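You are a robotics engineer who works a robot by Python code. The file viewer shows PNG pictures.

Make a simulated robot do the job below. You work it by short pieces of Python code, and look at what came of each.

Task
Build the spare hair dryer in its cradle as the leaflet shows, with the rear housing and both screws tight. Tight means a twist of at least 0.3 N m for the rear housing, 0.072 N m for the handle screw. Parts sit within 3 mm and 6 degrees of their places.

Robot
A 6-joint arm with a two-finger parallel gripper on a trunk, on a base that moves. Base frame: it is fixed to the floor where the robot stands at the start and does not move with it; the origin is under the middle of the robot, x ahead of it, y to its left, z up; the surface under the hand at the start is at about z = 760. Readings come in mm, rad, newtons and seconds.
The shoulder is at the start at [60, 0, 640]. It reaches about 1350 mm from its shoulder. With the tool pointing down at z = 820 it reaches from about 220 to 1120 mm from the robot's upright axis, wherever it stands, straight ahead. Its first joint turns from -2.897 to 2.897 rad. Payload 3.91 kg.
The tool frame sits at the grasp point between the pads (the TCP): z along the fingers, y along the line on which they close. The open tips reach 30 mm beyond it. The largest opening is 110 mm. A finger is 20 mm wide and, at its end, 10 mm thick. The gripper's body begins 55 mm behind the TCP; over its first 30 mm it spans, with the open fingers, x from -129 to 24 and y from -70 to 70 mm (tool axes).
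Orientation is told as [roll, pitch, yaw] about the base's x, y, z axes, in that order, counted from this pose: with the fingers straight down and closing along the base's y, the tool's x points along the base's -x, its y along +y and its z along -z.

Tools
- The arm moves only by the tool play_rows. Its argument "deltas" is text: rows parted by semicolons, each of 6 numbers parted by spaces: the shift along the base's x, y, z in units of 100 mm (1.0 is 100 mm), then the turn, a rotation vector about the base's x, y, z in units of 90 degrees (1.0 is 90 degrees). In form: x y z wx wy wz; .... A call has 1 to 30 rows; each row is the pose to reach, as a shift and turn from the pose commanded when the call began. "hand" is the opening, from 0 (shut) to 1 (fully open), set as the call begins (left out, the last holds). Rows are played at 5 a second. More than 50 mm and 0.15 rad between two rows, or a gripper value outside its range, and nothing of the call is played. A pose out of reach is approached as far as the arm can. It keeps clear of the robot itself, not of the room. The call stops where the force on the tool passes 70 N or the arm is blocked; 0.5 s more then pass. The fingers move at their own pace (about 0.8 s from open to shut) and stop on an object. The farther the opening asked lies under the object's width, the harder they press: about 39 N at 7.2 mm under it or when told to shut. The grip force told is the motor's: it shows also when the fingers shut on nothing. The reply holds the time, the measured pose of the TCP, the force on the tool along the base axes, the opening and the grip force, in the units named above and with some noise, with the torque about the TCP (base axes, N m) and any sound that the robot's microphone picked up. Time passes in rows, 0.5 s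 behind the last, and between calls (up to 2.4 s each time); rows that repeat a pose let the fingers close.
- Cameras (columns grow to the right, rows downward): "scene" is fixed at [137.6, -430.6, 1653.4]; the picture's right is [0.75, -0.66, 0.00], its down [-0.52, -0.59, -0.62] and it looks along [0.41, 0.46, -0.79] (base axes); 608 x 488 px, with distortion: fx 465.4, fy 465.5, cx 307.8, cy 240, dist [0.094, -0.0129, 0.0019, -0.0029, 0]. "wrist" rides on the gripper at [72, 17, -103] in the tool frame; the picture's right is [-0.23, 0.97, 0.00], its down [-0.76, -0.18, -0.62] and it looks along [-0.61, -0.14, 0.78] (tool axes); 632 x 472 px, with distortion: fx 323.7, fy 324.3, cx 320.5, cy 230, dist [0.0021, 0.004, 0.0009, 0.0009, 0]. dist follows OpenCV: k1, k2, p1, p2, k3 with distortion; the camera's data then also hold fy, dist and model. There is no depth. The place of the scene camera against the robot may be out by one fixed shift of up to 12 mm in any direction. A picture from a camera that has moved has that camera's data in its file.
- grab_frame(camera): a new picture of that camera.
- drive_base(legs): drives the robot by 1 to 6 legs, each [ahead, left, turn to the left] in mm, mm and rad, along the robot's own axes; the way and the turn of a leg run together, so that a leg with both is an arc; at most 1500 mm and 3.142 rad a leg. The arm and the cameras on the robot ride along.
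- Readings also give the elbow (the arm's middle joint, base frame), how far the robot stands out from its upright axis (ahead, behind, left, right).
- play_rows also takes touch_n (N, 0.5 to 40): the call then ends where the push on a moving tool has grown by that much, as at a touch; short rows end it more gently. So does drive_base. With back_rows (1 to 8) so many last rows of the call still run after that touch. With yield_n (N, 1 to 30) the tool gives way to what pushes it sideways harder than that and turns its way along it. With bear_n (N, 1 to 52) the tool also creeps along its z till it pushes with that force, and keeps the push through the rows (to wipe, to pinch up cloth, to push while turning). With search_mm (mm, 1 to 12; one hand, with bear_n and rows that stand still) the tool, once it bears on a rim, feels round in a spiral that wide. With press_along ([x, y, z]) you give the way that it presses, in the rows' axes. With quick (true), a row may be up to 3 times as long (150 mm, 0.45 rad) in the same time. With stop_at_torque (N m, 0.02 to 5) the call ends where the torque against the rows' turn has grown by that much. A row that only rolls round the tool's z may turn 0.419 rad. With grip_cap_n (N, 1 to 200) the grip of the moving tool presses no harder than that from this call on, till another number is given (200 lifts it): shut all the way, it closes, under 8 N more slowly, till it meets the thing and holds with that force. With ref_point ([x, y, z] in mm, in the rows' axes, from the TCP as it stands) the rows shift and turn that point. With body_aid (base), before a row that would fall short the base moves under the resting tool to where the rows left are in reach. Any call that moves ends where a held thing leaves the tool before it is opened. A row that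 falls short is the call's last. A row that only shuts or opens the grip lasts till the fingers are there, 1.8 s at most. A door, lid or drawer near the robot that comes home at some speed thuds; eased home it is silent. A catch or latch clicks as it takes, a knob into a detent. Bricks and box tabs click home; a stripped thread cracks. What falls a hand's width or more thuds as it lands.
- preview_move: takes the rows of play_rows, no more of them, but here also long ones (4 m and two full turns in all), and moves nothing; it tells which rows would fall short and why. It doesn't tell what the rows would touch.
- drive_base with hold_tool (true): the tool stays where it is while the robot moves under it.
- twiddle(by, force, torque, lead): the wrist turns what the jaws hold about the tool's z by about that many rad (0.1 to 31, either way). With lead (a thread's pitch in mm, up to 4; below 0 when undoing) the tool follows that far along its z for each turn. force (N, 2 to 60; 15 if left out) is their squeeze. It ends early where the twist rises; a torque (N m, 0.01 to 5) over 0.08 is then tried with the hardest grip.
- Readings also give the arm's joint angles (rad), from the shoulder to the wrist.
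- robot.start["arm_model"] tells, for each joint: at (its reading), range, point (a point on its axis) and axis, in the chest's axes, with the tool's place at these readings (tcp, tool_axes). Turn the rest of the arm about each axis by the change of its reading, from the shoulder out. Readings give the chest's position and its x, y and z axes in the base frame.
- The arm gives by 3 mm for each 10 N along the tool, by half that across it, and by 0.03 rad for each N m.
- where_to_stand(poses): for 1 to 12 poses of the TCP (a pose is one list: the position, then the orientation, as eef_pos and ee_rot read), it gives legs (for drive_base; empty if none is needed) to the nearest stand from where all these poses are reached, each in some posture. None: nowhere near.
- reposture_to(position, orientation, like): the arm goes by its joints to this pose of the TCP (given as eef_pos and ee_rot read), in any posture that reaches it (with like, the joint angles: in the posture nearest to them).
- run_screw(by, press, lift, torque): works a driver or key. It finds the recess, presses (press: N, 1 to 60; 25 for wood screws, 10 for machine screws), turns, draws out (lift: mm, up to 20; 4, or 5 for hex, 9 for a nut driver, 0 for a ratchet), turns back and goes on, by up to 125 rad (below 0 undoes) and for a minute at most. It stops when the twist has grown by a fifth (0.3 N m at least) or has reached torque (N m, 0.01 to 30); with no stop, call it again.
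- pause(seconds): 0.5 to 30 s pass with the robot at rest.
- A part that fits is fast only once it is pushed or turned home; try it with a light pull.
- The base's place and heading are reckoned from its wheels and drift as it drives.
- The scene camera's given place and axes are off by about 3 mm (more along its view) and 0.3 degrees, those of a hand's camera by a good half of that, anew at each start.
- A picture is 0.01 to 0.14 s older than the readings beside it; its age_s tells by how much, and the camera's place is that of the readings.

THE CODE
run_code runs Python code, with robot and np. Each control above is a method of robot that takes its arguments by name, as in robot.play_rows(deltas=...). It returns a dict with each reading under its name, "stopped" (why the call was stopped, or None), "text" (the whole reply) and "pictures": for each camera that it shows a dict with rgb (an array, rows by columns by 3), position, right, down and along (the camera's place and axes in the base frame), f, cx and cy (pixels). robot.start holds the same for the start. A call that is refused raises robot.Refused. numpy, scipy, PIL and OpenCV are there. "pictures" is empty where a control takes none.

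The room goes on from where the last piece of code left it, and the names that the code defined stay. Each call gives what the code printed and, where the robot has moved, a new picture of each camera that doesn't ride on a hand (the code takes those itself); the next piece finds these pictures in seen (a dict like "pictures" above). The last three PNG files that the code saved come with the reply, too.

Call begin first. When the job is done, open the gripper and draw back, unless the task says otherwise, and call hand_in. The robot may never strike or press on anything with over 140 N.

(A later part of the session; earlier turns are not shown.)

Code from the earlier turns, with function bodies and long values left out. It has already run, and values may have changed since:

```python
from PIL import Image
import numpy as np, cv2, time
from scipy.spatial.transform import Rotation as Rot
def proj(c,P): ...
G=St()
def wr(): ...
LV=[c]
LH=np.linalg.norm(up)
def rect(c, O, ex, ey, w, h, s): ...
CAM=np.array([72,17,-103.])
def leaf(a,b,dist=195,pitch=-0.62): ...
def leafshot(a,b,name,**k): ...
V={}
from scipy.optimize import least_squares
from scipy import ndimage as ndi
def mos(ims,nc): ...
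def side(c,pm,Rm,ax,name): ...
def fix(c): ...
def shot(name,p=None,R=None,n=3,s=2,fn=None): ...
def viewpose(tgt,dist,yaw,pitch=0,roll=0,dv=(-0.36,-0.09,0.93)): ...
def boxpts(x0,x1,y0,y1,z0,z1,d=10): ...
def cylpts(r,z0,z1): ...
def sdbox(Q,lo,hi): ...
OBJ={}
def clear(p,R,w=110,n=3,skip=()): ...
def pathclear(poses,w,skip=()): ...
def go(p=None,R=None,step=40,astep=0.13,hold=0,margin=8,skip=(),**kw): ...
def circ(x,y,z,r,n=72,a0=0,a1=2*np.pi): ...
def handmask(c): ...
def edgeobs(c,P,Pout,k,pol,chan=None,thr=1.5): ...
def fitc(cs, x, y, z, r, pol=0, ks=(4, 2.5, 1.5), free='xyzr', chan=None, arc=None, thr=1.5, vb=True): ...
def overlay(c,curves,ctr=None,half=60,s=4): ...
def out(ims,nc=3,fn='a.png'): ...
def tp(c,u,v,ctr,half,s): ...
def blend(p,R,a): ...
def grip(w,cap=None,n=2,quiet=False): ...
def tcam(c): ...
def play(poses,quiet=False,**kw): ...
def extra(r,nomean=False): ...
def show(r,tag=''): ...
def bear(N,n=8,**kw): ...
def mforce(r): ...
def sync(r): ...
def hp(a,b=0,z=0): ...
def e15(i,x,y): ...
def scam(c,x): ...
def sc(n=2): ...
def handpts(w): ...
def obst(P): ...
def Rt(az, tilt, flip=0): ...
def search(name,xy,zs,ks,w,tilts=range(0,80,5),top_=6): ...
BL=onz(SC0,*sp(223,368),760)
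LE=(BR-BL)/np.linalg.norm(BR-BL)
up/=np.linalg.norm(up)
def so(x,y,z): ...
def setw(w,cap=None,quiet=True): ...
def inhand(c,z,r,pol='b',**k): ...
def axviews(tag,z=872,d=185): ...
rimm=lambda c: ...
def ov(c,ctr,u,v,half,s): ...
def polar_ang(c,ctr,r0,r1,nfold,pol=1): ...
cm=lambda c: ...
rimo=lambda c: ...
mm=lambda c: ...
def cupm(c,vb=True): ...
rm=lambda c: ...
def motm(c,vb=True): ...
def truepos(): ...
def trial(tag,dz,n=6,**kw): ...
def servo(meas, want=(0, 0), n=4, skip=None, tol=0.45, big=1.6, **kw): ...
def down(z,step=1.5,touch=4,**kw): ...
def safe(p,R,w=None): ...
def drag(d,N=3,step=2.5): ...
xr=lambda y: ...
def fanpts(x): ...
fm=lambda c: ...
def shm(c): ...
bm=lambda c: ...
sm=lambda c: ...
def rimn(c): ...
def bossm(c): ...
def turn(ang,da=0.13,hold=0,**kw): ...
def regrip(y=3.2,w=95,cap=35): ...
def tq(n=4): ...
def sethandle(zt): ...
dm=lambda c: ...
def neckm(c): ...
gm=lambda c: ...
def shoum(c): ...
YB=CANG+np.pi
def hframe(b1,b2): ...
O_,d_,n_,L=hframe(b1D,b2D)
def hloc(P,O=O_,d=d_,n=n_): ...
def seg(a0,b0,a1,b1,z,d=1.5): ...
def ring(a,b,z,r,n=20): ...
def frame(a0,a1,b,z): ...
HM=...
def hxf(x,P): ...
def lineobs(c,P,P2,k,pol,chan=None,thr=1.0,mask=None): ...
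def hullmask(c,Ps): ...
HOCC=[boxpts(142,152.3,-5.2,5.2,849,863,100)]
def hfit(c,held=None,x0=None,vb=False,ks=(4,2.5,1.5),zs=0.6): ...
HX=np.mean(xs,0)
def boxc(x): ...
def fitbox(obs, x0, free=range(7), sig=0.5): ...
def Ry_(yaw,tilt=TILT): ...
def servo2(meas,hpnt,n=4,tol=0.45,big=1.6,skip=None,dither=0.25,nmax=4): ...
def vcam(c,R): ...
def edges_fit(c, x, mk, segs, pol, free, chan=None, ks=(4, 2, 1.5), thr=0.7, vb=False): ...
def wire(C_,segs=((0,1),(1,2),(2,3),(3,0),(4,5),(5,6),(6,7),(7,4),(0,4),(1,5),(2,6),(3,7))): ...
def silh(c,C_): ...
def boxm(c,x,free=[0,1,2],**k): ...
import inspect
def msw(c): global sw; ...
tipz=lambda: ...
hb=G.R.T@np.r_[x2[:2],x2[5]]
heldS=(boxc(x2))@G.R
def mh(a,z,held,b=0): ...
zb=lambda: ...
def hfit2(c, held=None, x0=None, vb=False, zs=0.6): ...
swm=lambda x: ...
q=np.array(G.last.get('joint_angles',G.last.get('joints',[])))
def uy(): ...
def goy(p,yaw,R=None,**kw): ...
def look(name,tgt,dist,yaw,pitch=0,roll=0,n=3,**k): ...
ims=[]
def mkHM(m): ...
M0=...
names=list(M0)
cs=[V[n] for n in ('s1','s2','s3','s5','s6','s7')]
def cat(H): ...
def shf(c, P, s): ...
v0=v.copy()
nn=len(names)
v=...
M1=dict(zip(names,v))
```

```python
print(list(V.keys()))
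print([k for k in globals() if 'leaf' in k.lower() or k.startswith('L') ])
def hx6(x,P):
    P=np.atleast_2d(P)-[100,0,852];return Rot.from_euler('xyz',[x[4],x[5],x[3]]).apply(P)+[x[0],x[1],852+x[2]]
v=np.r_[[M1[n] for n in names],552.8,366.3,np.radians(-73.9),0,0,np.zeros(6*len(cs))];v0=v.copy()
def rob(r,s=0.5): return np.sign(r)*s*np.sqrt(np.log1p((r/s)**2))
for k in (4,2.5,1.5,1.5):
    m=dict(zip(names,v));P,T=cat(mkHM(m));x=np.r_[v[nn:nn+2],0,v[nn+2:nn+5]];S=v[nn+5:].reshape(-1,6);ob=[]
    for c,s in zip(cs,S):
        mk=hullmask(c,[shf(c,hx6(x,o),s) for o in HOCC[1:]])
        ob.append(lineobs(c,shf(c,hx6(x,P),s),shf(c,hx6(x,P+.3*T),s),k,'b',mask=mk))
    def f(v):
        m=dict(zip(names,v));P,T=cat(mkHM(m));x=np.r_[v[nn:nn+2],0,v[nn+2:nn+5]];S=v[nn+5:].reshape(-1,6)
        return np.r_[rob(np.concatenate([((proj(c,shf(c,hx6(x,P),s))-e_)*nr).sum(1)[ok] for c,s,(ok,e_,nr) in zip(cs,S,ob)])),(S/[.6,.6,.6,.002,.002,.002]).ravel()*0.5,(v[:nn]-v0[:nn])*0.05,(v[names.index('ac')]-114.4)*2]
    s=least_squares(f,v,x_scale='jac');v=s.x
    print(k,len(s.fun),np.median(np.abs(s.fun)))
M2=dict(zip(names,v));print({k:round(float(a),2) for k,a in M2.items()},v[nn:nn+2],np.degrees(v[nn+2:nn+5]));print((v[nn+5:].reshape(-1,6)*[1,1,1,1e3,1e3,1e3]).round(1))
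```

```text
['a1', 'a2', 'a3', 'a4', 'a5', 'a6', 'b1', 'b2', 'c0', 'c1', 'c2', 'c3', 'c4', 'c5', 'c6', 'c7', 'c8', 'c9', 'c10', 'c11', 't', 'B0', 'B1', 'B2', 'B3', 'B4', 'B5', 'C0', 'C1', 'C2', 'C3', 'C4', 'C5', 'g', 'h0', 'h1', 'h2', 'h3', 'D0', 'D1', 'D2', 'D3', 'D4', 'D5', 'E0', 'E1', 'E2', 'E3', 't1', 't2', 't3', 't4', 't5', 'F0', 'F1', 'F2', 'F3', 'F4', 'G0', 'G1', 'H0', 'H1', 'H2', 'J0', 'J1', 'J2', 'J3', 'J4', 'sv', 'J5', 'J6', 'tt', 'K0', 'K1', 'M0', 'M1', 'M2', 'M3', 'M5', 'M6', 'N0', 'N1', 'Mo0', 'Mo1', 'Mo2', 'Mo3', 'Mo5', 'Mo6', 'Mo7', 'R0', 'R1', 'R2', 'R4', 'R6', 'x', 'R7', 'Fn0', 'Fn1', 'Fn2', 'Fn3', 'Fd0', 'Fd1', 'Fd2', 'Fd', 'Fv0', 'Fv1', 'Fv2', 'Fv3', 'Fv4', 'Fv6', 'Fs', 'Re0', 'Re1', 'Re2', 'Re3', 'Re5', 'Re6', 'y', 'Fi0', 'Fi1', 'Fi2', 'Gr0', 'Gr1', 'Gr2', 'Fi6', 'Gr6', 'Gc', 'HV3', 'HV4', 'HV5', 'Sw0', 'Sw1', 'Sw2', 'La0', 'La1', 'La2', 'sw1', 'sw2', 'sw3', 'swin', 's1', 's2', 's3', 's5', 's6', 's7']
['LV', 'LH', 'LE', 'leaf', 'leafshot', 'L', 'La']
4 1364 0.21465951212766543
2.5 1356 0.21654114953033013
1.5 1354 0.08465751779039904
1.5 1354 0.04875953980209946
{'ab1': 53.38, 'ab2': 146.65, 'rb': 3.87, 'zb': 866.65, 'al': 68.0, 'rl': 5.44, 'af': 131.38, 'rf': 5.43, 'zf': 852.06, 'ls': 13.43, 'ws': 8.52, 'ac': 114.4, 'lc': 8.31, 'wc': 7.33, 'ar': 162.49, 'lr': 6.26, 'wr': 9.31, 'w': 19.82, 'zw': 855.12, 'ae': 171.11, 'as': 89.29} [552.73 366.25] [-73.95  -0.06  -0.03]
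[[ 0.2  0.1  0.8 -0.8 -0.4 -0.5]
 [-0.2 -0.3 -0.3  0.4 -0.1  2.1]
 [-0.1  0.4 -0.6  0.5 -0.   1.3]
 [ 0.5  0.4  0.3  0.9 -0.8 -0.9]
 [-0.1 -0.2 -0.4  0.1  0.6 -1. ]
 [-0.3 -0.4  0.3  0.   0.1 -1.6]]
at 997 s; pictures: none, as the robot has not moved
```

```python
HP=dict(M2);HM=mkHM(HP);HUSE={'w1','w2','w3','b1','b2','lamp','fuse','cap','rel'}
HX=np.array([552.73,366.25,0,np.radians(-73.95)]);ZF=848.0
import types,builtins
used=set()
for k,fn in list(globals().items()):
    if isinstance(fn,types.FunctionType):
        for nme in fn.__code__.co_names:
            if nme in ('M0','M1','M2','names','cs','nn','cat','rob','S','T','P','ob','shf'): used.add((k,nme))
print(used)
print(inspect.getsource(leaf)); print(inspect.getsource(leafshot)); print(type(L),type(LV),type(LH),type(LE))
for k in (L,LV,LH,LE): print(k if not isinstance(k,dict) else k.keys())
```

```text
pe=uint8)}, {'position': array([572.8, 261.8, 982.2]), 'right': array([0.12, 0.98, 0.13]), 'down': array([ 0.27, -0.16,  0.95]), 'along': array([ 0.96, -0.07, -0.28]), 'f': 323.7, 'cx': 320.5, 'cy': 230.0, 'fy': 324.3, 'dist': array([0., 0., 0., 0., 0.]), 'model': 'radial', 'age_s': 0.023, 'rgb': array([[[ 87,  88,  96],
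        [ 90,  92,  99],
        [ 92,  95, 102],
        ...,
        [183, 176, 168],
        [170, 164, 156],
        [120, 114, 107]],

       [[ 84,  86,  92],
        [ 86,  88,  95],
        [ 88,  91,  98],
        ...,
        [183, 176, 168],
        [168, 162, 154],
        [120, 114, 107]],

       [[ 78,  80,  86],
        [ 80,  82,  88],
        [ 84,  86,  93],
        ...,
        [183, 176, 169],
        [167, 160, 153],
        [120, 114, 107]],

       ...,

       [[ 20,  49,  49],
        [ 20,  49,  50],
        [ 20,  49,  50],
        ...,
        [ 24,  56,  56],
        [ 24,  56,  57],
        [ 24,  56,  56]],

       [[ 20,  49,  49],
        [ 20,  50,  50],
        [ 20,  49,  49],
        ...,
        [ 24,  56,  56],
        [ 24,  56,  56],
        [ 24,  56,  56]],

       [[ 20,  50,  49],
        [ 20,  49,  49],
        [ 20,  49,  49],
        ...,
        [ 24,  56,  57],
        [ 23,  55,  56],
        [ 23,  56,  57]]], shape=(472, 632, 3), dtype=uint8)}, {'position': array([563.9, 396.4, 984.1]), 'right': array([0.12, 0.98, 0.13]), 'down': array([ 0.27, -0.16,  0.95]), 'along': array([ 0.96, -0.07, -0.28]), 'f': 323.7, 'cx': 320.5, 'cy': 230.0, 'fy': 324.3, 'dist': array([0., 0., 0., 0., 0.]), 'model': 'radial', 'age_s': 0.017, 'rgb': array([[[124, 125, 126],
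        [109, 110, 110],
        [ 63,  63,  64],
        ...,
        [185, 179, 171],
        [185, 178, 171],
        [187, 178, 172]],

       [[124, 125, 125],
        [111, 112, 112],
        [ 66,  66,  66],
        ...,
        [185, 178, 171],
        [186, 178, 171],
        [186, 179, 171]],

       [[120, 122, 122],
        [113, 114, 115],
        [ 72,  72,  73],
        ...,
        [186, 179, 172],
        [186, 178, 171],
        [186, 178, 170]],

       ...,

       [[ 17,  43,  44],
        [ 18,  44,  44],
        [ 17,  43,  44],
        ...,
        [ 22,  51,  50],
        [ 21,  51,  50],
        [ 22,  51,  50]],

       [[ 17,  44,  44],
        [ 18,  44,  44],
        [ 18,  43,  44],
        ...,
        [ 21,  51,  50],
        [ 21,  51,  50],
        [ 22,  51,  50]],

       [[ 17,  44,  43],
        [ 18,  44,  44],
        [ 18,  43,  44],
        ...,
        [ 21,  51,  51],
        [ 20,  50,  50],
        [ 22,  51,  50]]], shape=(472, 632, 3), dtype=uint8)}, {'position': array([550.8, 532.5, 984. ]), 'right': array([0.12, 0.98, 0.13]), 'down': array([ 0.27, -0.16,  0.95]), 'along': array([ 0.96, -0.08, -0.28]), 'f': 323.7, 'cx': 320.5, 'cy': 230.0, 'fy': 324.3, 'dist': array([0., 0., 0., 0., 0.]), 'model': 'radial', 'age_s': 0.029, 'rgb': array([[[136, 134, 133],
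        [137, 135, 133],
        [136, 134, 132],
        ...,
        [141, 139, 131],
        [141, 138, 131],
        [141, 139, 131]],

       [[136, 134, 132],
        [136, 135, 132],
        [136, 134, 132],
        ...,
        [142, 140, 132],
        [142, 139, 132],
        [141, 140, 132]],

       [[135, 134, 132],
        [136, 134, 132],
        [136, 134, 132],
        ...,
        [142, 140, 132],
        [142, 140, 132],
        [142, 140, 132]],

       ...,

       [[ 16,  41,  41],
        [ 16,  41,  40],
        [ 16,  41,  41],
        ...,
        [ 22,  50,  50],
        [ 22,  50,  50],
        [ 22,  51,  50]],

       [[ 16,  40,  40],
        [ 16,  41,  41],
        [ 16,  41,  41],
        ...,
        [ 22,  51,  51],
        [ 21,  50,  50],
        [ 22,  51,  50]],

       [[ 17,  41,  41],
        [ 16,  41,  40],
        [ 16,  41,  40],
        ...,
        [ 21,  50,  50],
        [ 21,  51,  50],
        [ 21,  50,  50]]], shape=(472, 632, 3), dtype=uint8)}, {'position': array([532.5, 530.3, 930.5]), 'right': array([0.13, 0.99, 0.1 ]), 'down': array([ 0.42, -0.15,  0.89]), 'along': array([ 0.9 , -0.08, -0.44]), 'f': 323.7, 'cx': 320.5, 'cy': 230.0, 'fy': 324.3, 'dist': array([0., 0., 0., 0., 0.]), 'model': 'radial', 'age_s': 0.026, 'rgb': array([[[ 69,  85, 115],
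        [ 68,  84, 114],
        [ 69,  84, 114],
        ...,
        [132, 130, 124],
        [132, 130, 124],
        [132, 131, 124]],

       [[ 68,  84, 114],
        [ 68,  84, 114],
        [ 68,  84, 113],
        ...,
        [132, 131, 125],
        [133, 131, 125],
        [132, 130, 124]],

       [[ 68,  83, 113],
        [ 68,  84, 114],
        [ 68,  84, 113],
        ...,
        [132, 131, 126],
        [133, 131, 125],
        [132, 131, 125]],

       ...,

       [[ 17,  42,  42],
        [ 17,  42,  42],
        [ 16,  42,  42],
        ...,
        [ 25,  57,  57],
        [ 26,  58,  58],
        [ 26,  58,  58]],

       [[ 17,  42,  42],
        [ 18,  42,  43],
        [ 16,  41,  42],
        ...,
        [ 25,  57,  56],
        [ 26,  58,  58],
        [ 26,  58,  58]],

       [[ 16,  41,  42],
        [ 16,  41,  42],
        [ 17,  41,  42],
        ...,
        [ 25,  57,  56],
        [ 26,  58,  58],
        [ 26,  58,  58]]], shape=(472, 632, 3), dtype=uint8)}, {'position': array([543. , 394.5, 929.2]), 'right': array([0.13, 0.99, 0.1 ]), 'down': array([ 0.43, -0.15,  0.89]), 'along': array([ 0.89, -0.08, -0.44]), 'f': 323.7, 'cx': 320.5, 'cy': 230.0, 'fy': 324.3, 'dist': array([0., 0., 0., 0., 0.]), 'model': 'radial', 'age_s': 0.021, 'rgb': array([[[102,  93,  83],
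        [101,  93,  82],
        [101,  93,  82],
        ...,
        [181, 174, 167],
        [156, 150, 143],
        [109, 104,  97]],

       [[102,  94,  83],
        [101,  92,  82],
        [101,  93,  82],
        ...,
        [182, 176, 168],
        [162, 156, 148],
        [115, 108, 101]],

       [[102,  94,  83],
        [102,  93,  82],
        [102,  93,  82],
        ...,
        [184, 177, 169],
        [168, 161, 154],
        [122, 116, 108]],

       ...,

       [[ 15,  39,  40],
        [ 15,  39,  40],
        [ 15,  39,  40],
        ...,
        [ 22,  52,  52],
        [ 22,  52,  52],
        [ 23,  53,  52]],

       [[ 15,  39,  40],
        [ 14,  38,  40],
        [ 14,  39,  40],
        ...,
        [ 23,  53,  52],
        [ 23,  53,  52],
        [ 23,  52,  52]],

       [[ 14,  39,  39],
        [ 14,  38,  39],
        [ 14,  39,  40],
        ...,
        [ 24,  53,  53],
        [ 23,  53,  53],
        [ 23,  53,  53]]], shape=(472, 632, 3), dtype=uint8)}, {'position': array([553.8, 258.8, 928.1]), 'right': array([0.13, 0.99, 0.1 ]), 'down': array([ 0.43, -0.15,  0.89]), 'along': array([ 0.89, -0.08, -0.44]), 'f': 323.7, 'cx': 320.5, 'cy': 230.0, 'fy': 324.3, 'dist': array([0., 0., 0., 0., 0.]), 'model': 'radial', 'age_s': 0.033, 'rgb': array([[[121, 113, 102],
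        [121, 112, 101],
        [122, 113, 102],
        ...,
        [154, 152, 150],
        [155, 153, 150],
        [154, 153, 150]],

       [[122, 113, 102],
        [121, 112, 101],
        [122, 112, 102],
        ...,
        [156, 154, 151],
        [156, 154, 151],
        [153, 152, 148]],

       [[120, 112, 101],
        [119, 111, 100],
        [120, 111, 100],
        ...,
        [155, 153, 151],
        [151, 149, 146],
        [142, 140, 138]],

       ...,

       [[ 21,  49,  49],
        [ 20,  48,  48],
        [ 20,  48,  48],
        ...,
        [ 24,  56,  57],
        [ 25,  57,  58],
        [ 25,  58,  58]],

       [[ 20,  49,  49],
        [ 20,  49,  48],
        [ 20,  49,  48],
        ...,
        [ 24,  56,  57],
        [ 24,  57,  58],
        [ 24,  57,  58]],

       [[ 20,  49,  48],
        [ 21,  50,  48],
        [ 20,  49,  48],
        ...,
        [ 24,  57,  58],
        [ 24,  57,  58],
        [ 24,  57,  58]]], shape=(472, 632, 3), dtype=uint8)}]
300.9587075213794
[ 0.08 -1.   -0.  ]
at 997 s; pictures: none, as the robot has not moved
```

```python
print(used)
out([V['c%d'%i]['rgb'][:330] for i in range(12)],3)
```

```text
{('play', 'T'), ('interp', 'T'), ('proj', 'T'), ('f', 'cs'), ('f', 'shf'), ('obst', 'T'), ('leaf', 'nn'), ('f', 'ob'), ('obst', 'nn'), ('mkcam', 'T'), ('hfit', 'T'), ('scam', 'T'), ('servo', 'T'), ('ray', 'T'), ('f', 'nn'), ('src', 'T'), ('f', 'rob'), ('clear', 'T'), ('eul', 'T'), ('sync', 'T'), ('f', 'cat'), ('rect', 'T'), ('blend', 'T'), ('f', 'names')}
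at 997 s; pictures: a.png
```

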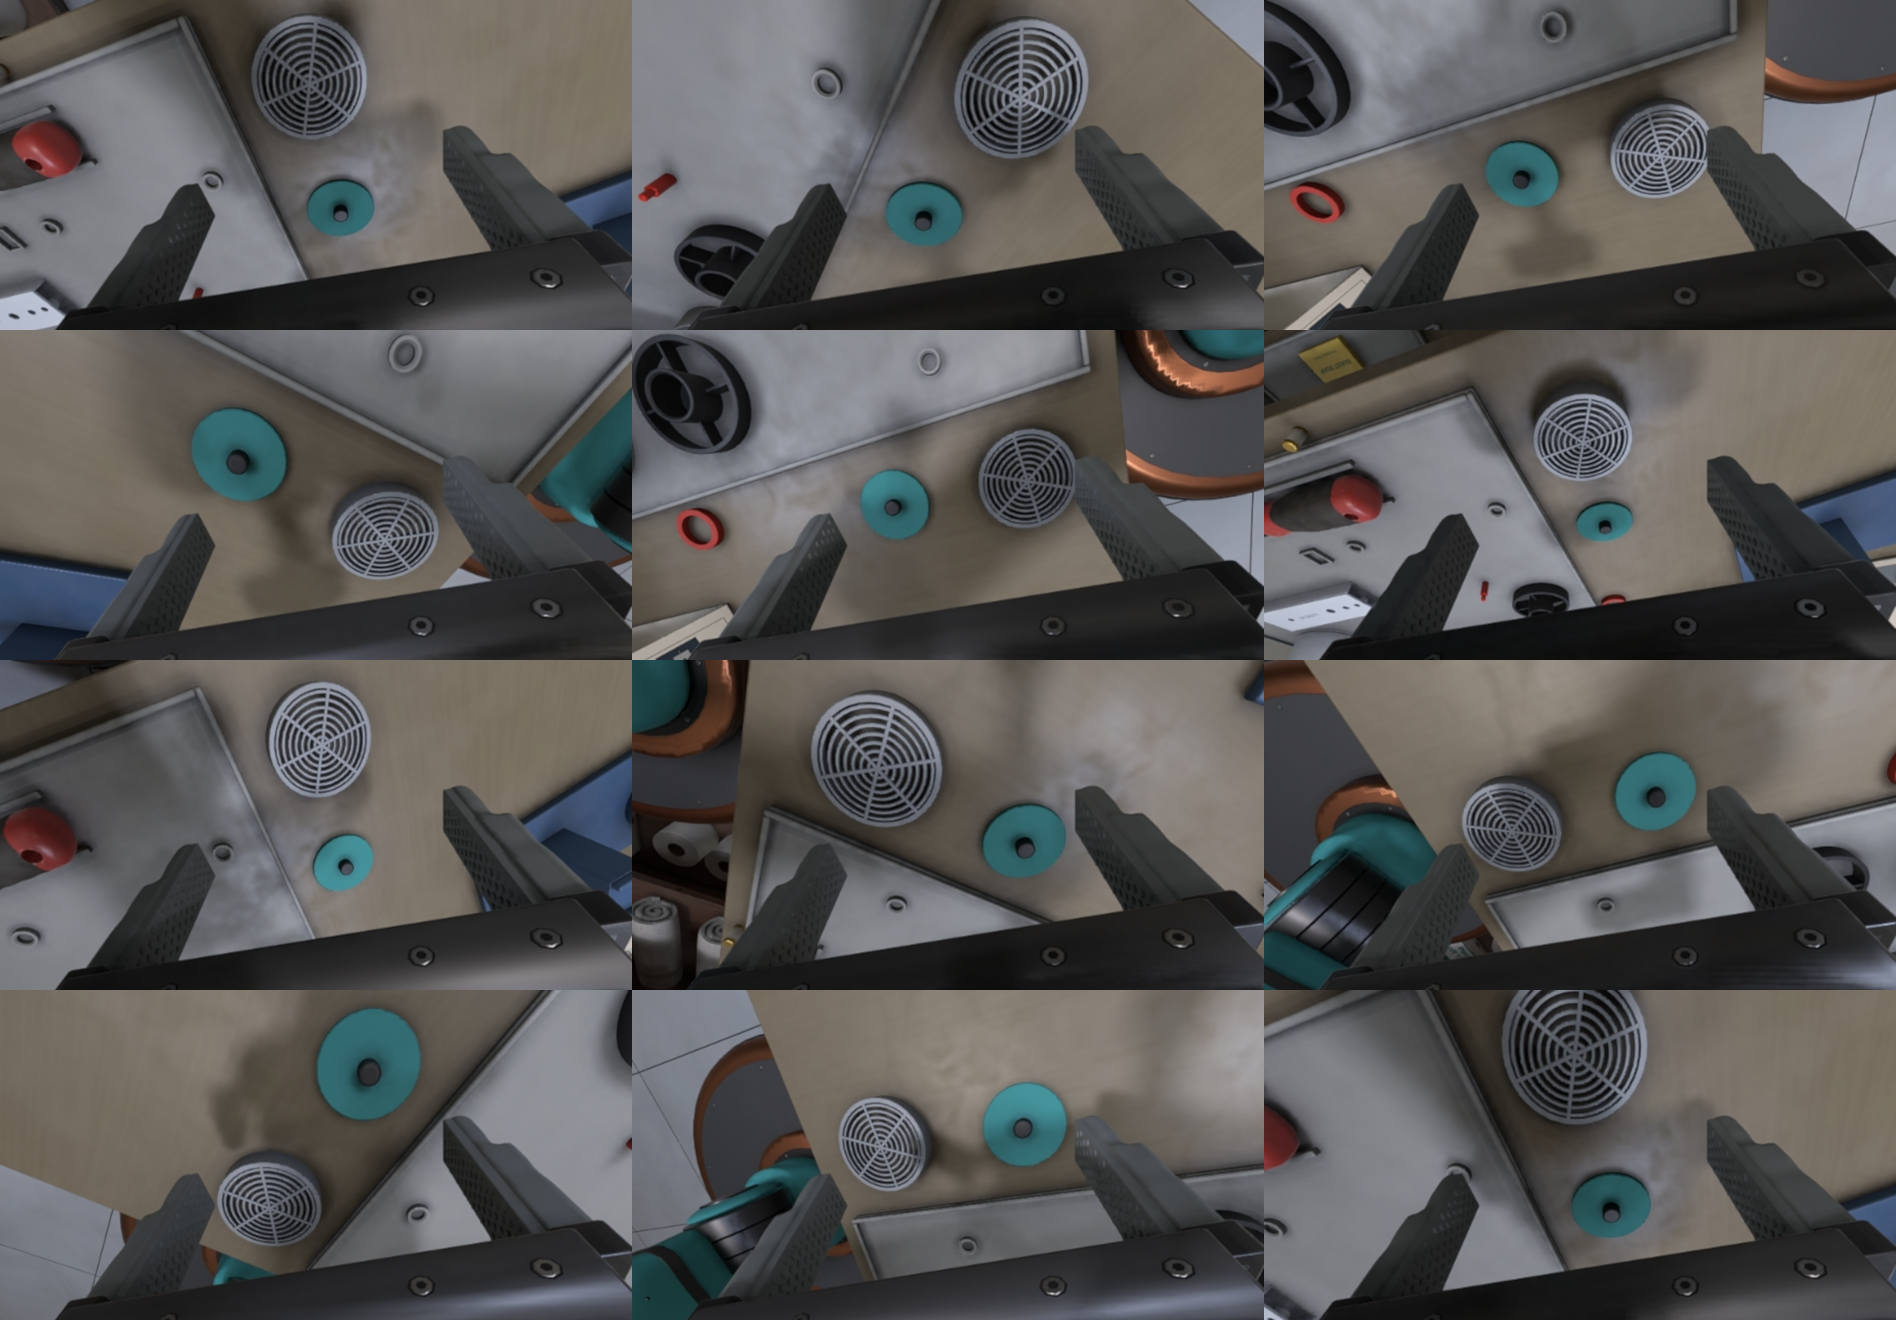

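```python
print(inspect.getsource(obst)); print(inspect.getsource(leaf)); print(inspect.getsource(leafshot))
print(type(L),type(LV),len(LV),LH,LE)
for k in ('A','Bq','ey','ex','dn','LO','LD','LN','Ld'):
    if k in globals(): print(k,globals()[k] if np.size(globals()[k])<10 else '...')
```

```text
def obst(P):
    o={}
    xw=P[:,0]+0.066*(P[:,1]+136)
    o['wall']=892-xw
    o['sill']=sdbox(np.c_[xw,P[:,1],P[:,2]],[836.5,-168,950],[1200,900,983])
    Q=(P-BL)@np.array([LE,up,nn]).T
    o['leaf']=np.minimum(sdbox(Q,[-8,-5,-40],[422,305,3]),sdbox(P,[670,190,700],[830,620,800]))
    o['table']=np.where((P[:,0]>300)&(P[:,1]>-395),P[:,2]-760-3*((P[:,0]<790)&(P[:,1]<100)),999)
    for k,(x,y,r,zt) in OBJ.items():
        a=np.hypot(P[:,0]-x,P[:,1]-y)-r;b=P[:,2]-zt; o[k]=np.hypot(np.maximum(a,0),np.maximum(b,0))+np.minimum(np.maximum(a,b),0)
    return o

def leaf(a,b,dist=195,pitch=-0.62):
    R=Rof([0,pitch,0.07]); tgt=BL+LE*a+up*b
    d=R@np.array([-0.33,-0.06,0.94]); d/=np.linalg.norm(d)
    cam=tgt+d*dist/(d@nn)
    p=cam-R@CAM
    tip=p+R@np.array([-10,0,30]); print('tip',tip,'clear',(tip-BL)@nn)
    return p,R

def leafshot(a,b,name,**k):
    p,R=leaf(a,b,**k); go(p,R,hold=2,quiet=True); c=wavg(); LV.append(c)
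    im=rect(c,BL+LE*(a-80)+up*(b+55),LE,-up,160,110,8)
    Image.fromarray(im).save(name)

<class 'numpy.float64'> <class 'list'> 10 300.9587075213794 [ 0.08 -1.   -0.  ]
at 997 s; pictures: none, as the robot has not moved
```

```python
nn=np.cross(LE,up); print(nn,up,BL, (np.array([500,400,900])-BL)@nn)
ims=[]
for c in LV:
    ims.append(rect(c,BL+up*305,LE,-up,420,305,1.4))
out(ims,4)
print(safe(G.p,G.R))
```

```text
[-0.86 -0.07  0.51] [0.5  0.04 0.86] [630.9  607.18 760.  ] 197.28665330893264
[(30.7, 'fing', 'dryer'), (38.4, 'fing', 'grille')]
at 997 s; pictures: none, as the robot has not moved
```

```python
print(len(ims),ims[0].shape)
Image.fromarray(mos(ims,4)).save('leaf.png')
```

```text
10 (427, 588, 3)
at 997 s; pictures: none, as the robot has not moved
```

```python
Image.fromarray(mos(ims[1:],3)).save('a.png')
```

```text
at 997 s; pictures: a.png
```

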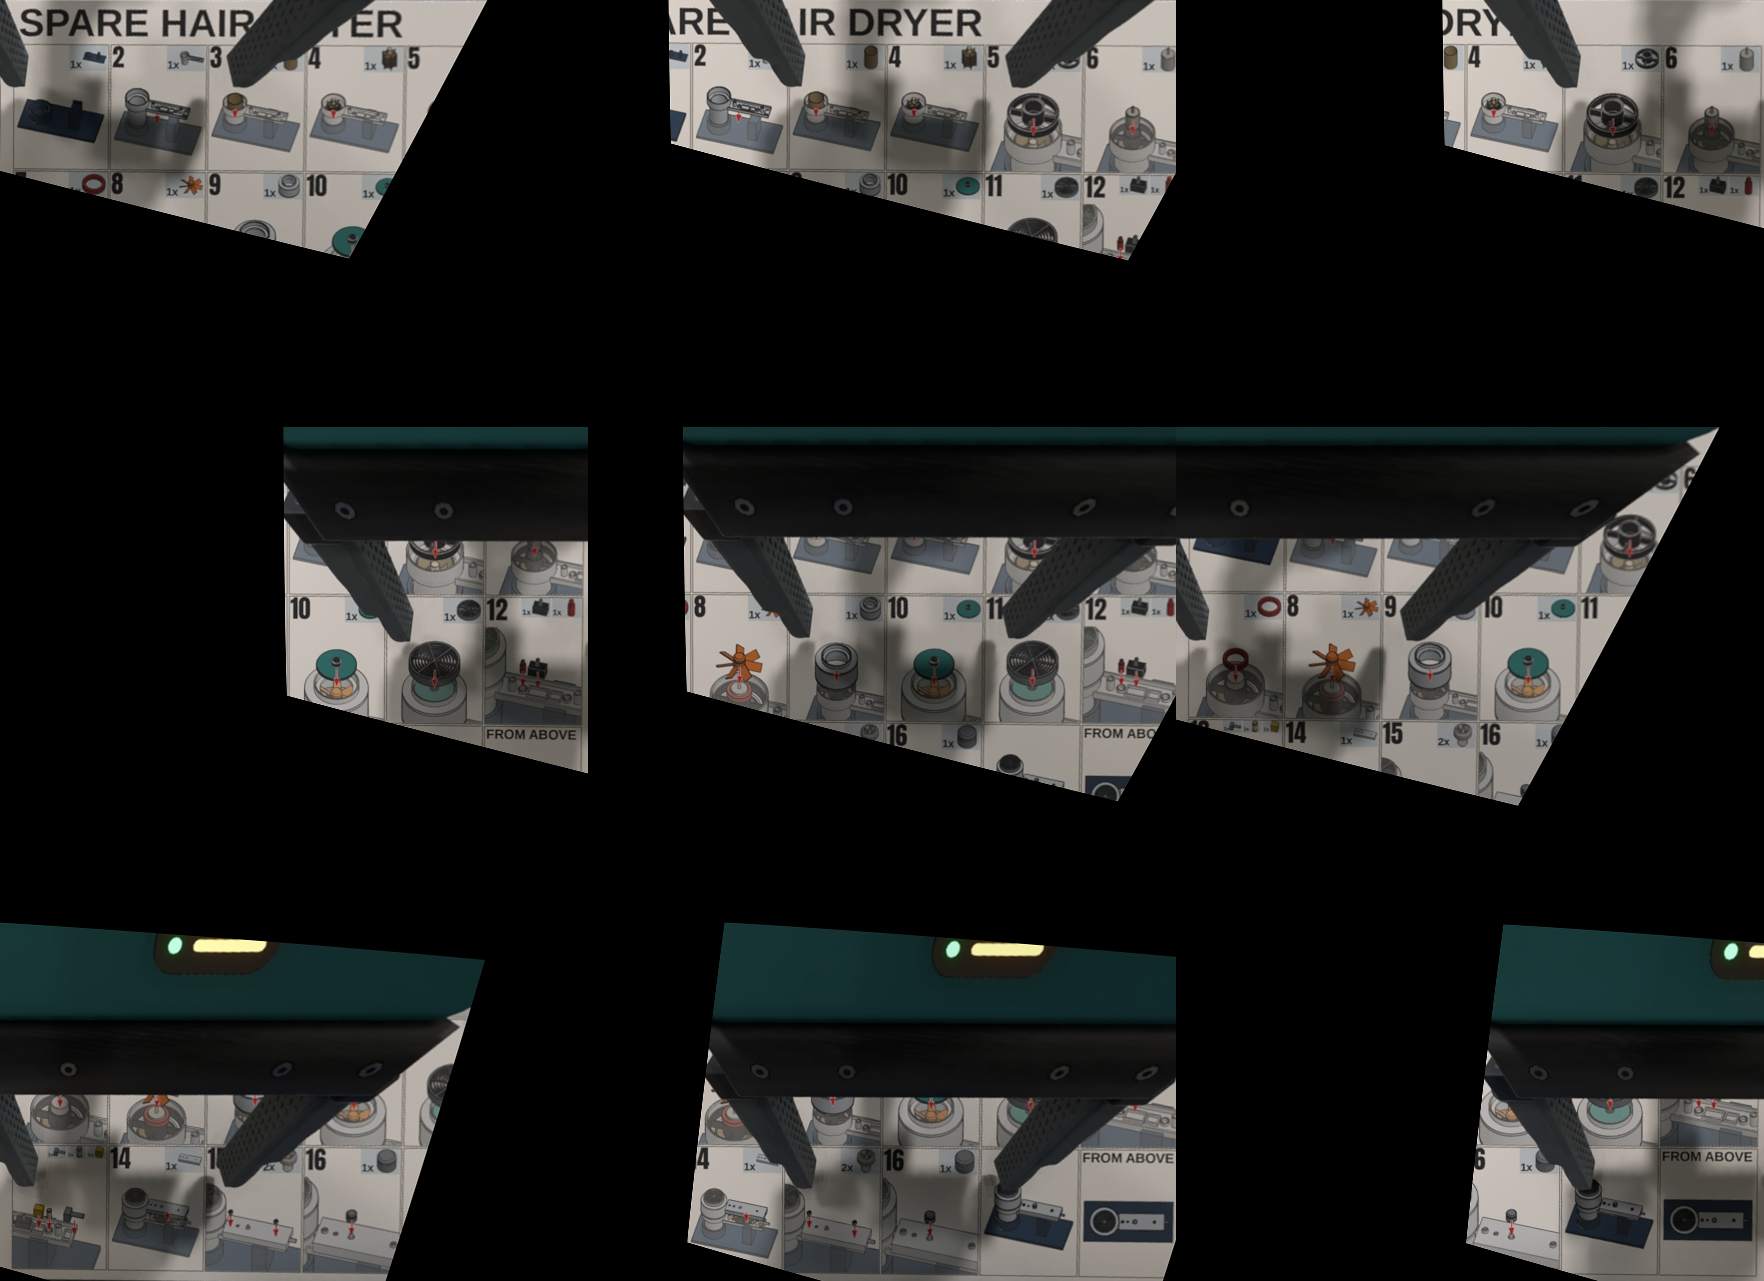

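```python
gam=lambda im,g=0.6:np.clip(255*(im/255.)**g,0,255).astype(np.uint8)
a=[gam(rect(LV[4],BL+up*185+LE*345,LE,-up,75,95,8)),gam(rect(LV[5],BL+up*185+LE*345,LE,-up,75,95,8)),gam(rect(LV[7],BL+up*97+LE*5,LE,-up,75,95,8))]
out(a,3)
```

```text
at 997 s; pictures: a.png
```

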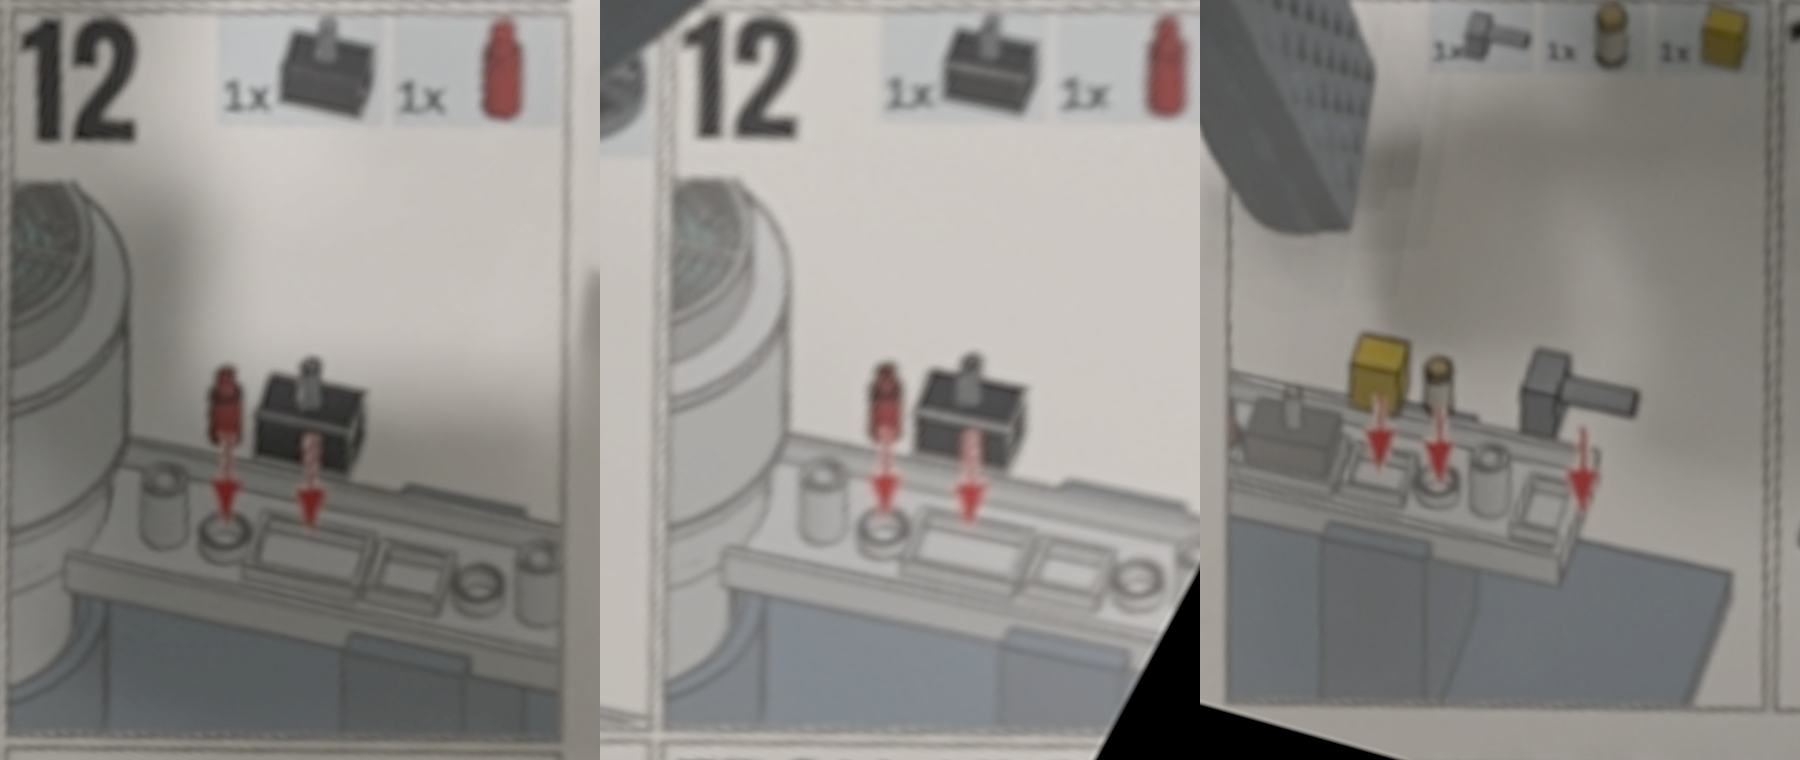

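```python
go(G.p+[0,0,40],quiet=True)
go([540,150,960],Ry_(0.3,0),quiet=True,hand=60/110)
la=np.array([541.6,-14.7])
ims=[]
for nm,yaw,pit,dist in (('La3',0.28,-0.35,175),('La4',1.5,-0.35,175),('La5',-1.0,-0.35,175)):
    c=look(nm,[*la,778],dist,yaw,pit)
    ims.append(overlay(c,[circ(*la,765.3,3.8,24),circ(*la,782,3.8,24),circ(*la,790,2.7,24)],ctr=[*la,778],half=35,s=9))
out(ims,3)
```

```text
at 1009 s; pictures: scene, a.png
```

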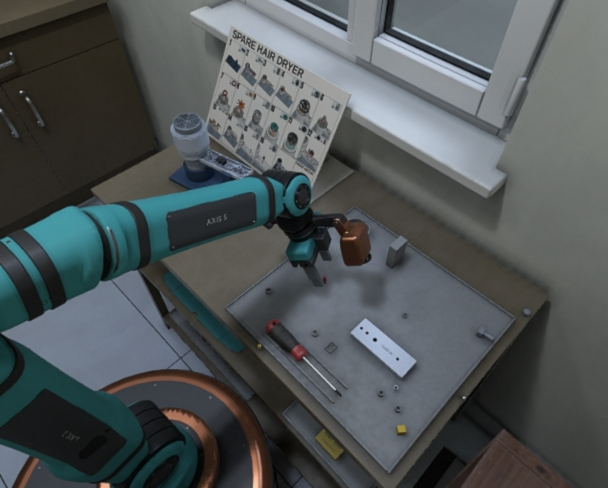

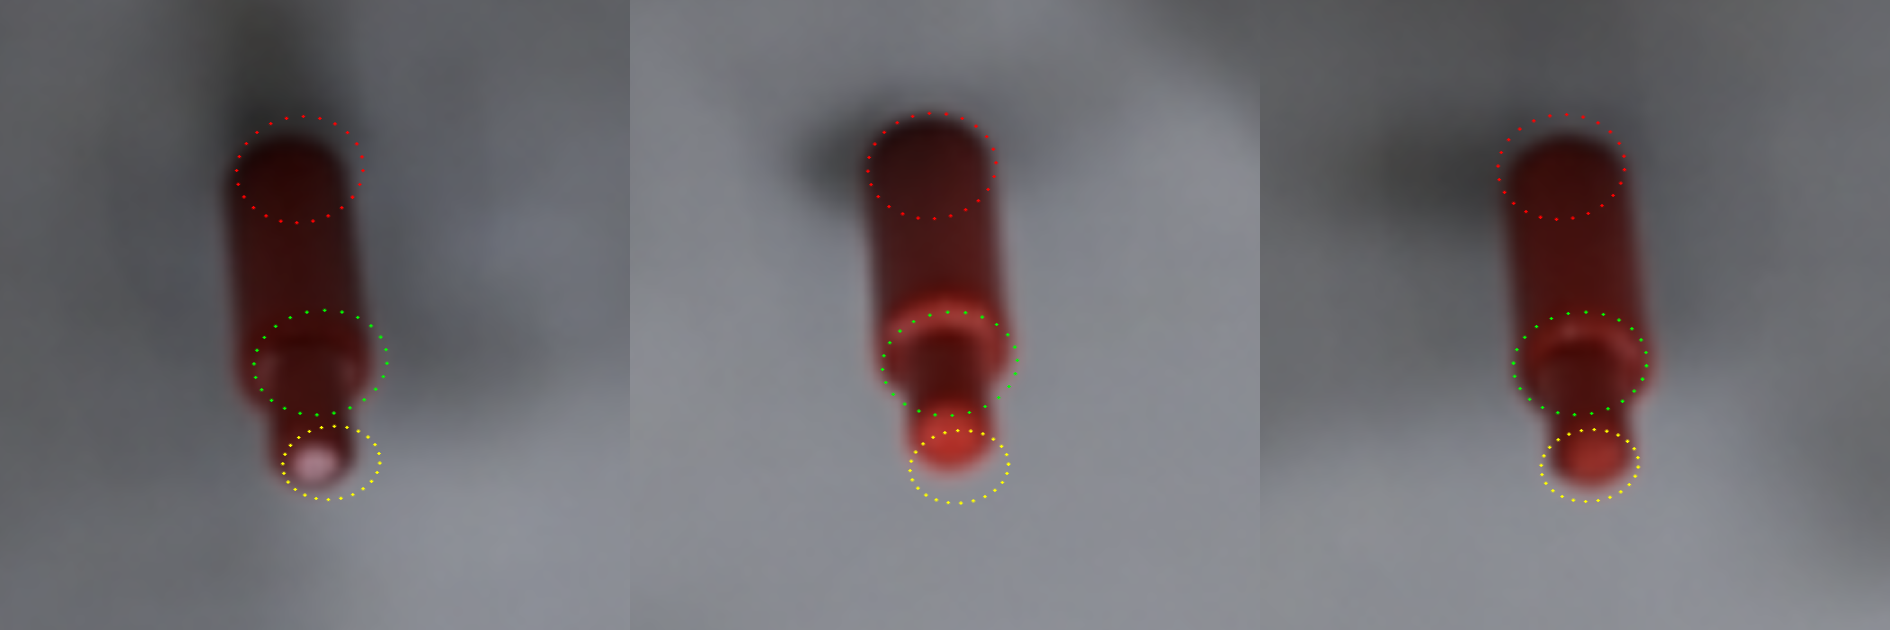

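```python
def revpts(cy,o,ax,spec):
    # cy: list of (h0,h1,r) along the axis from o; spec rows (index, angle, fraction)
    ax=ax/np.linalg.norm(ax);e1=np.cross([0,1,0.] if abs(ax[1])<0.9 else [1.,0,0],ax);e1/=np.linalg.norm(e1);e2=np.cross(ax,e1)
    C_=np.array(cy,float)[spec[:,0].astype(int)];h=C_[:,0]+(C_[:,1]-C_[:,0])*spec[:,2]
    return o+h[:,None]*ax+C_[:,2:3]*(np.cos(spec[:,1:2])*e1+np.sin(spec[:,1:2])*e2)
def revsil(c,cy,o,ax,n=48):
    a=np.linspace(0,2*np.pi,n,endpoint=False);hulls=[];S_=[]
    for i in range(len(cy)):
        sp=np.array([[i,t,fr] for fr in (0,1) for t in a]);uv=proj(c,revpts(cy,o,ax,sp)).astype(np.float32);h=cv2.convexHull(uv,returnPoints=False)[:,0];hulls.append(uv[h]);ctr=uv.mean(0)
        for j in range(len(h)):
            p,q=sp[h[j]],sp[h[(j+1)%len(h)]];u0,u1=uv[h[j]],uv[h[(j+1)%len(h)]]
            if p[2]==q[2]:
                if j%2: continue
                t=u1-uv[h[j-1]];L_=[p]
            else:
                t=u1-u0;L_=[[i,p[1],fr] for fr in np.linspace(0.08,0.92,max(2,int(np.linalg.norm(t)/2.5)))]
            nr=np.array([t[1],-t[0]]);nr/=np.linalg.norm(nr)+1e-9
            if nr@(u0-ctr)<0: nr=-nr
            S_+=[np.r_[x,nr] for x in L_]
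    S_=np.array(S_);uv=proj(c,revpts(cy,o,ax,S_));keep=np.ones(len(S_),bool)
    for i,hl in enumerate(hulls):
        for k in range(len(S_)):
            if S_[k,0]!=i and cv2.pointPolygonTest(hl,(float(uv[k,0]),float(uv[k,1])),True)>-1.0: keep[k]=False
    return S_[keep,:3],S_[keep,3:]
def nobs(c,uv,nr,k,pol,chan,thr,mask=None,usehm=True):
    g=c['rgb'].astype(np.float32)@np.array(chan,np.float32);ss=np.arange(-k-1,k+1.01,0.25);X=uv[:,None,:]+ss[None,:,None]*nr[:,None,:]
    prof=ndi.map_coordinates(g,[X[...,1],X[...,0]],order=3,mode='nearest');d=ndi.gaussian_filter1d(prof,2,axis=1,order=1)*4;d=np.abs(d) if pol==0 else d*pol
    d[:,:4]=-9;d[:,-4:]=-9;j=d.argmax(1);st=d.max(1);ui=uv.round().astype(int)
    ok=(st>thr)&(j>4)&(j<len(ss)-5)&(ui[:,0]>3)&(ui[:,1]>3)&(ui[:,0]<g.shape[1]-4)&(ui[:,1]<g.shape[0]-4)
    if usehm:
        hm=c.setdefault('hm',handmask(c));ok[ok]&=~hm[ui[ok,1],ui[ok,0]]
    if mask is not None: ok[ok]&=~mask[ui[ok,1],ui[ok,0]]
    return ok,uv+ss[j][:,None]*nr
def revfit(cams,model,x0,free,pol=1,chan=(0,1,0),ks=(5,3,1.5),thr=2,sig=0.5,sel=None,usehm=True,vb=True,prior=0.02):
    # model(x)->(cy,o,ax)
    x=np.array(x0,float);free=list(free);multi=len(cams)>1;sh=np.zeros((len(cams),3))
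    for k in ks:
        ob=[]
        for c,s_ in zip(cams,sh):
            cy,o,ax=model(x);sp,nr=revsil(c,cy,o+s_,ax);ok,e_=nobs(c,proj(c,revpts(cy,o+s_,ax,sp)),nr,k,pol,chan,thr,usehm=usehm)
            if sel is not None: ok&=sel(sp)
            ob.append((sp[ok],nr[ok],e_[ok]))
        def f(v):
            xx=x.copy();xx[free]=v[:len(free)];cy,o,ax=model(xx);s2=v[len(free):].reshape(-1,3) if multi else sh
            r=np.concatenate([((proj(c,revpts(cy,o+s_,ax,sp))-e_)*nr).sum(1) for c,s_,(sp,nr,e_) in zip(cams,s2,ob) if len(sp)])
            return np.r_[rob(r),s2.ravel()/sig*0.7,(v[:len(free)]-np.array(x0,float)[free])*prior]
        s=least_squares(f,np.r_[x[free],sh.ravel()] if multi else x[free]);x[free]=s.x[:len(free)]
        if multi: sh=s.x[len(free):].reshape(-1,3)
    cy,o,ax=model(x)
    for c,s_,b in zip(cams,sh,ob): c['rp']=revpts(cy,o+s_,ax,b[0])
    if vb: print('rev',x,'n',[len(b[0]) for b in ob],'mad %.2f'%np.median(np.abs(s.fun)))
    return x
UZ=np.array([0,0,1.])
lampm=lambda x:([(0,x[3],x[4]),(x[3],x[5],x[6])],x[:3],UZ)
LA=revfit([V['La3'],V['La4'],V['La5']],lampm,[541.6,-15,765.3,16.7,3.8,23,2.4],[0,1,3,4,5,6],ks=(5,3,2,1.5))
LA2=revfit([V['La3'],V['La4'],V['La5']],lampm,LA,range(7),ks=(2,1.5))
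out([overlay(V[n],[V[n]['rp']],ctr=[*la,778],half=35,s=9) for n in ('La3','La4','La5')],3)
```

```text
rev [542.25 -15.36 765.3   15.71   3.76  22.54   2.32] n [47, 47, 47] mad 0.02
rev [541.96 -15.4  766.26  15.46   3.76  22.36   2.31] n [47, 47, 47] mad 0.04
at 1009 s; pictures: a.png
```

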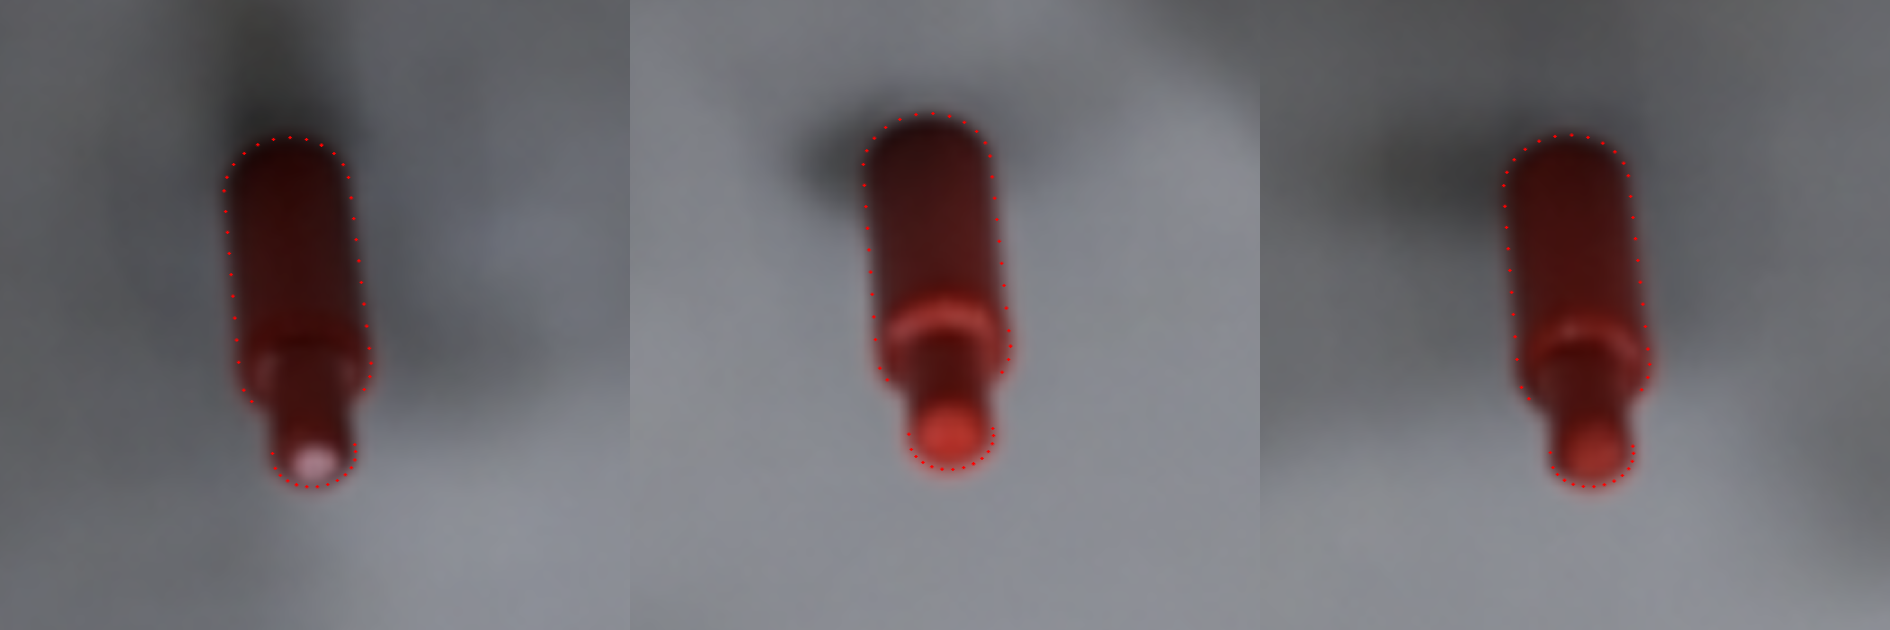

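```python
x=hfit2(V['swin'],heldS,vb=True); c=V['swin']; print('check with seated switch',hxf(x,[89.3,0,ZF])[0]-(c['P']+c['R']@hb))
def fingpts(w,d=1.5):
    o=[]
    for s_ in (1,-1):
        o.append(boxpts(-10,10,w/2,w/2+10,5,30,d)*[1,s_,1]);o.append(boxpts(-10,10,w/2,w/2+15,-40,5,3)*[1,s_,1])
    return np.vstack(o)
HOB={'b1':('c',53.4,5.3,866.7),'b2':('c',146.65,5.3,866.7),'pin':('c',89.3,3.2,877.5),'sw':('b',[76.8,-7.5,840],[101.8,7.5,863]),'wl':('b',[40,18.7,840],[172,21,855.2]),'wr':('b',[40,-21,840],[172,-18.7,855.2]),'we':('b',[170,-21,840],[172.5,21,855.2]),'barrel':('c',0,42.5,925)}
def hclear(p,R,w,n=3,pts=None):
    P=(fingpts(w) if pts is None else pts)@R.T+p;c_,s_=np.cos(HX[3]),np.sin(HX[3]);d=P[:,:2]-HX[:2];Q=np.c_[d[:,0]*c_+d[:,1]*s_+100,-d[:,0]*s_+d[:,1]*c_,P[:,2]];o=[]
    for k,b in HOB.items():
        if b[0]=='c':
            a=np.hypot(Q[:,0]-b[1],Q[:,1])-b[2];z=Q[:,2]-b[3];dd=np.hypot(np.maximum(a,0),np.maximum(z,0))+np.minimum(np.maximum(a,z),0)
        else: dd=sdbox(Q,b[1],b[2])
        o.append((round(float(dd.min()),1),k))
    return sorted(o)[:n]
YB=HX[3]+np.pi
for dy in (-45,-35,-25,0,25,35,45):
  for tilt in (0,0.12,0.26):
    R=Ry_(YB+np.radians(dy),tilt);best=None
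    for off in (0,2,3,4,5):
        # point of the finger's end edge that stands over the lamp's axis
        p=hxf(HX,[68,0,ZF+16.7+3*np.tan(tilt)])[0]-R@[-off,0,30]
        m=min(hclear(p,R,4.5)[0],hclear(p,R,9)[0])
        if best is None or m[0]>best[0][0]: best=(m,off,clear(p,R,9,1,skip=('fing',)))
    print(dy,tilt,best)
```

```text
handle [553.23 365.05   2.62] ang -73.98 n 109
check with seated switch [ 0.25 -1.53  2.91]
-45 0 ((-2.0, 'b1'), 0, [(10.7, 'body', 'grille')])
-45 0.12 ((-0.8, 'b1'), 0, [(13.7, 'body', 'grille')])
-45 0.26 ((-1.1, 'pin'), 0, [(18.9, 'body', 'grille')])
-35 0 ((0.2, 'pin'), 4, [(9.4, 'orange', 'grille')])
-35 0.12 ((-0.3, 'b1'), 3, [(14.8, 'orange', 'grille')])
-35 0.26 ((-0.1, 'sw'), 0, [(23.0, 'body', 'grille')])
-25 0 ((1.7, 'sw'), 4, [(4.6, 'orange', 'grille')])
-25 0.12 ((0.5, 'sw'), 3, [(10.4, 'orange', 'grille')])
-25 0.26 ((-0.1, 'sw'), 0, [(21.2, 'orange', 'grille')])
0 0 ((1.7, 'b1'), 2, [(0.5, 'orange', 'grille')])
0 0.12 ((0.6, 'sw'), 2, [(10.5, 'orange', 'grille')])
0 0.26 ((-0.1, 'sw'), 0, [(21.2, 'orange', 'grille')])
25 0 ((1.7, 'sw'), 4, [(0.5, 'orange', 'grille')])
25 0.12 ((0.5, 'sw'), 3, [(10.4, 'orange', 'grille')])
25 0.26 ((-0.1, 'sw'), 0, [(21.2, 'orange', 'grille')])
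35 0 ((0.2, 'pin'), 4, [(6.0, 'orange', 'grille')])
35 0.12 ((-0.3, 'b1'), 3, [(12.1, 'orange', 'grille')])
35 0.26 ((-0.1, 'sw'), 0, [(21.3, 'orange', 'grille')])
45 0 ((-2.0, 'b1'), 0, [(10.7, 'body', 'grille')])
45 0.12 ((-0.8, 'b1'), 0, [(13.3, 'body', 'grille')])
45 0.26 ((-1.1, 'pin'), 0, [(17.4, 'body', 'grille')])
at 1009 s; pictures: none, as the robot has not moved
```

```python
for dy in (-25,25):
    R=Ry_(YB+np.radians(dy),0.06);p=hxf(HX,[68,0,ZF+17])[0]-R@[-3.5,0,30];cam=p+R@CAM-hxf(HX,[68,0,852])[0]
    print(dy,np.degrees(np.arctan2(cam[1],cam[0])-HX[3]),cam,hclear(p,R,4.5),hclear(p,R,9),clear(p,R,9,2,skip=('fing',)))
hl=np.array([-3.5,0,30.]);RL=Ry_(0.8,0.06)
OBJ.pop('lamp',None)
LA=np.r_[542.1,-15.4,765.5,15.6,3.76,22.5,2.32]
goy(np.r_[LA[:2],815]-RL@hl,0.8,RL,quiet=True)
setw(16)
go(np.r_[LA[:2],796]-RL@hl,hold=1,quiet=True)
def mla(c):
    global LA
    LA=revfit([c],lampm,LA,[0,1],vb=False);return np.r_[LA[:2],782.4]
c,d=servo2(mla,hl,n=3)
out([overlay(c,[c['rp']],half=50,s=6)],1)
```

```text
-25 -36.52931977508116 [-29.76 -79.68 141.23] [(1.2, 'sw'), (1.5, 'b1'), (1.9, 'pin')] [(1.2, 'sw'), (1.4, 'b1'), (1.8, 'pin')] [(6.2, 'orange', 'grille'), (15.5, 'body', 'grille')]
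25 13.470680224918897 [ 41.91 -74.01 141.23] [(1.2, 'sw'), (1.5, 'b1'), (1.9, 'pin')] [(1.2, 'sw'), (1.4, 'b1'), (1.8, 'pin')] [(5.7, 'orange', 'grille'), (14.4, 'body', 'grille')]
  servo [ -0.9   -0.38 -13.64] [  0.42   0.46 -13.61] [  0.76   0.52 -11.92] [  1.18   0.22 -13.5 ] [  0.9    0.79 -12.39] [  0.6   -0.23 -12.66]
at 1017 s; pictures: scene, a.png
```

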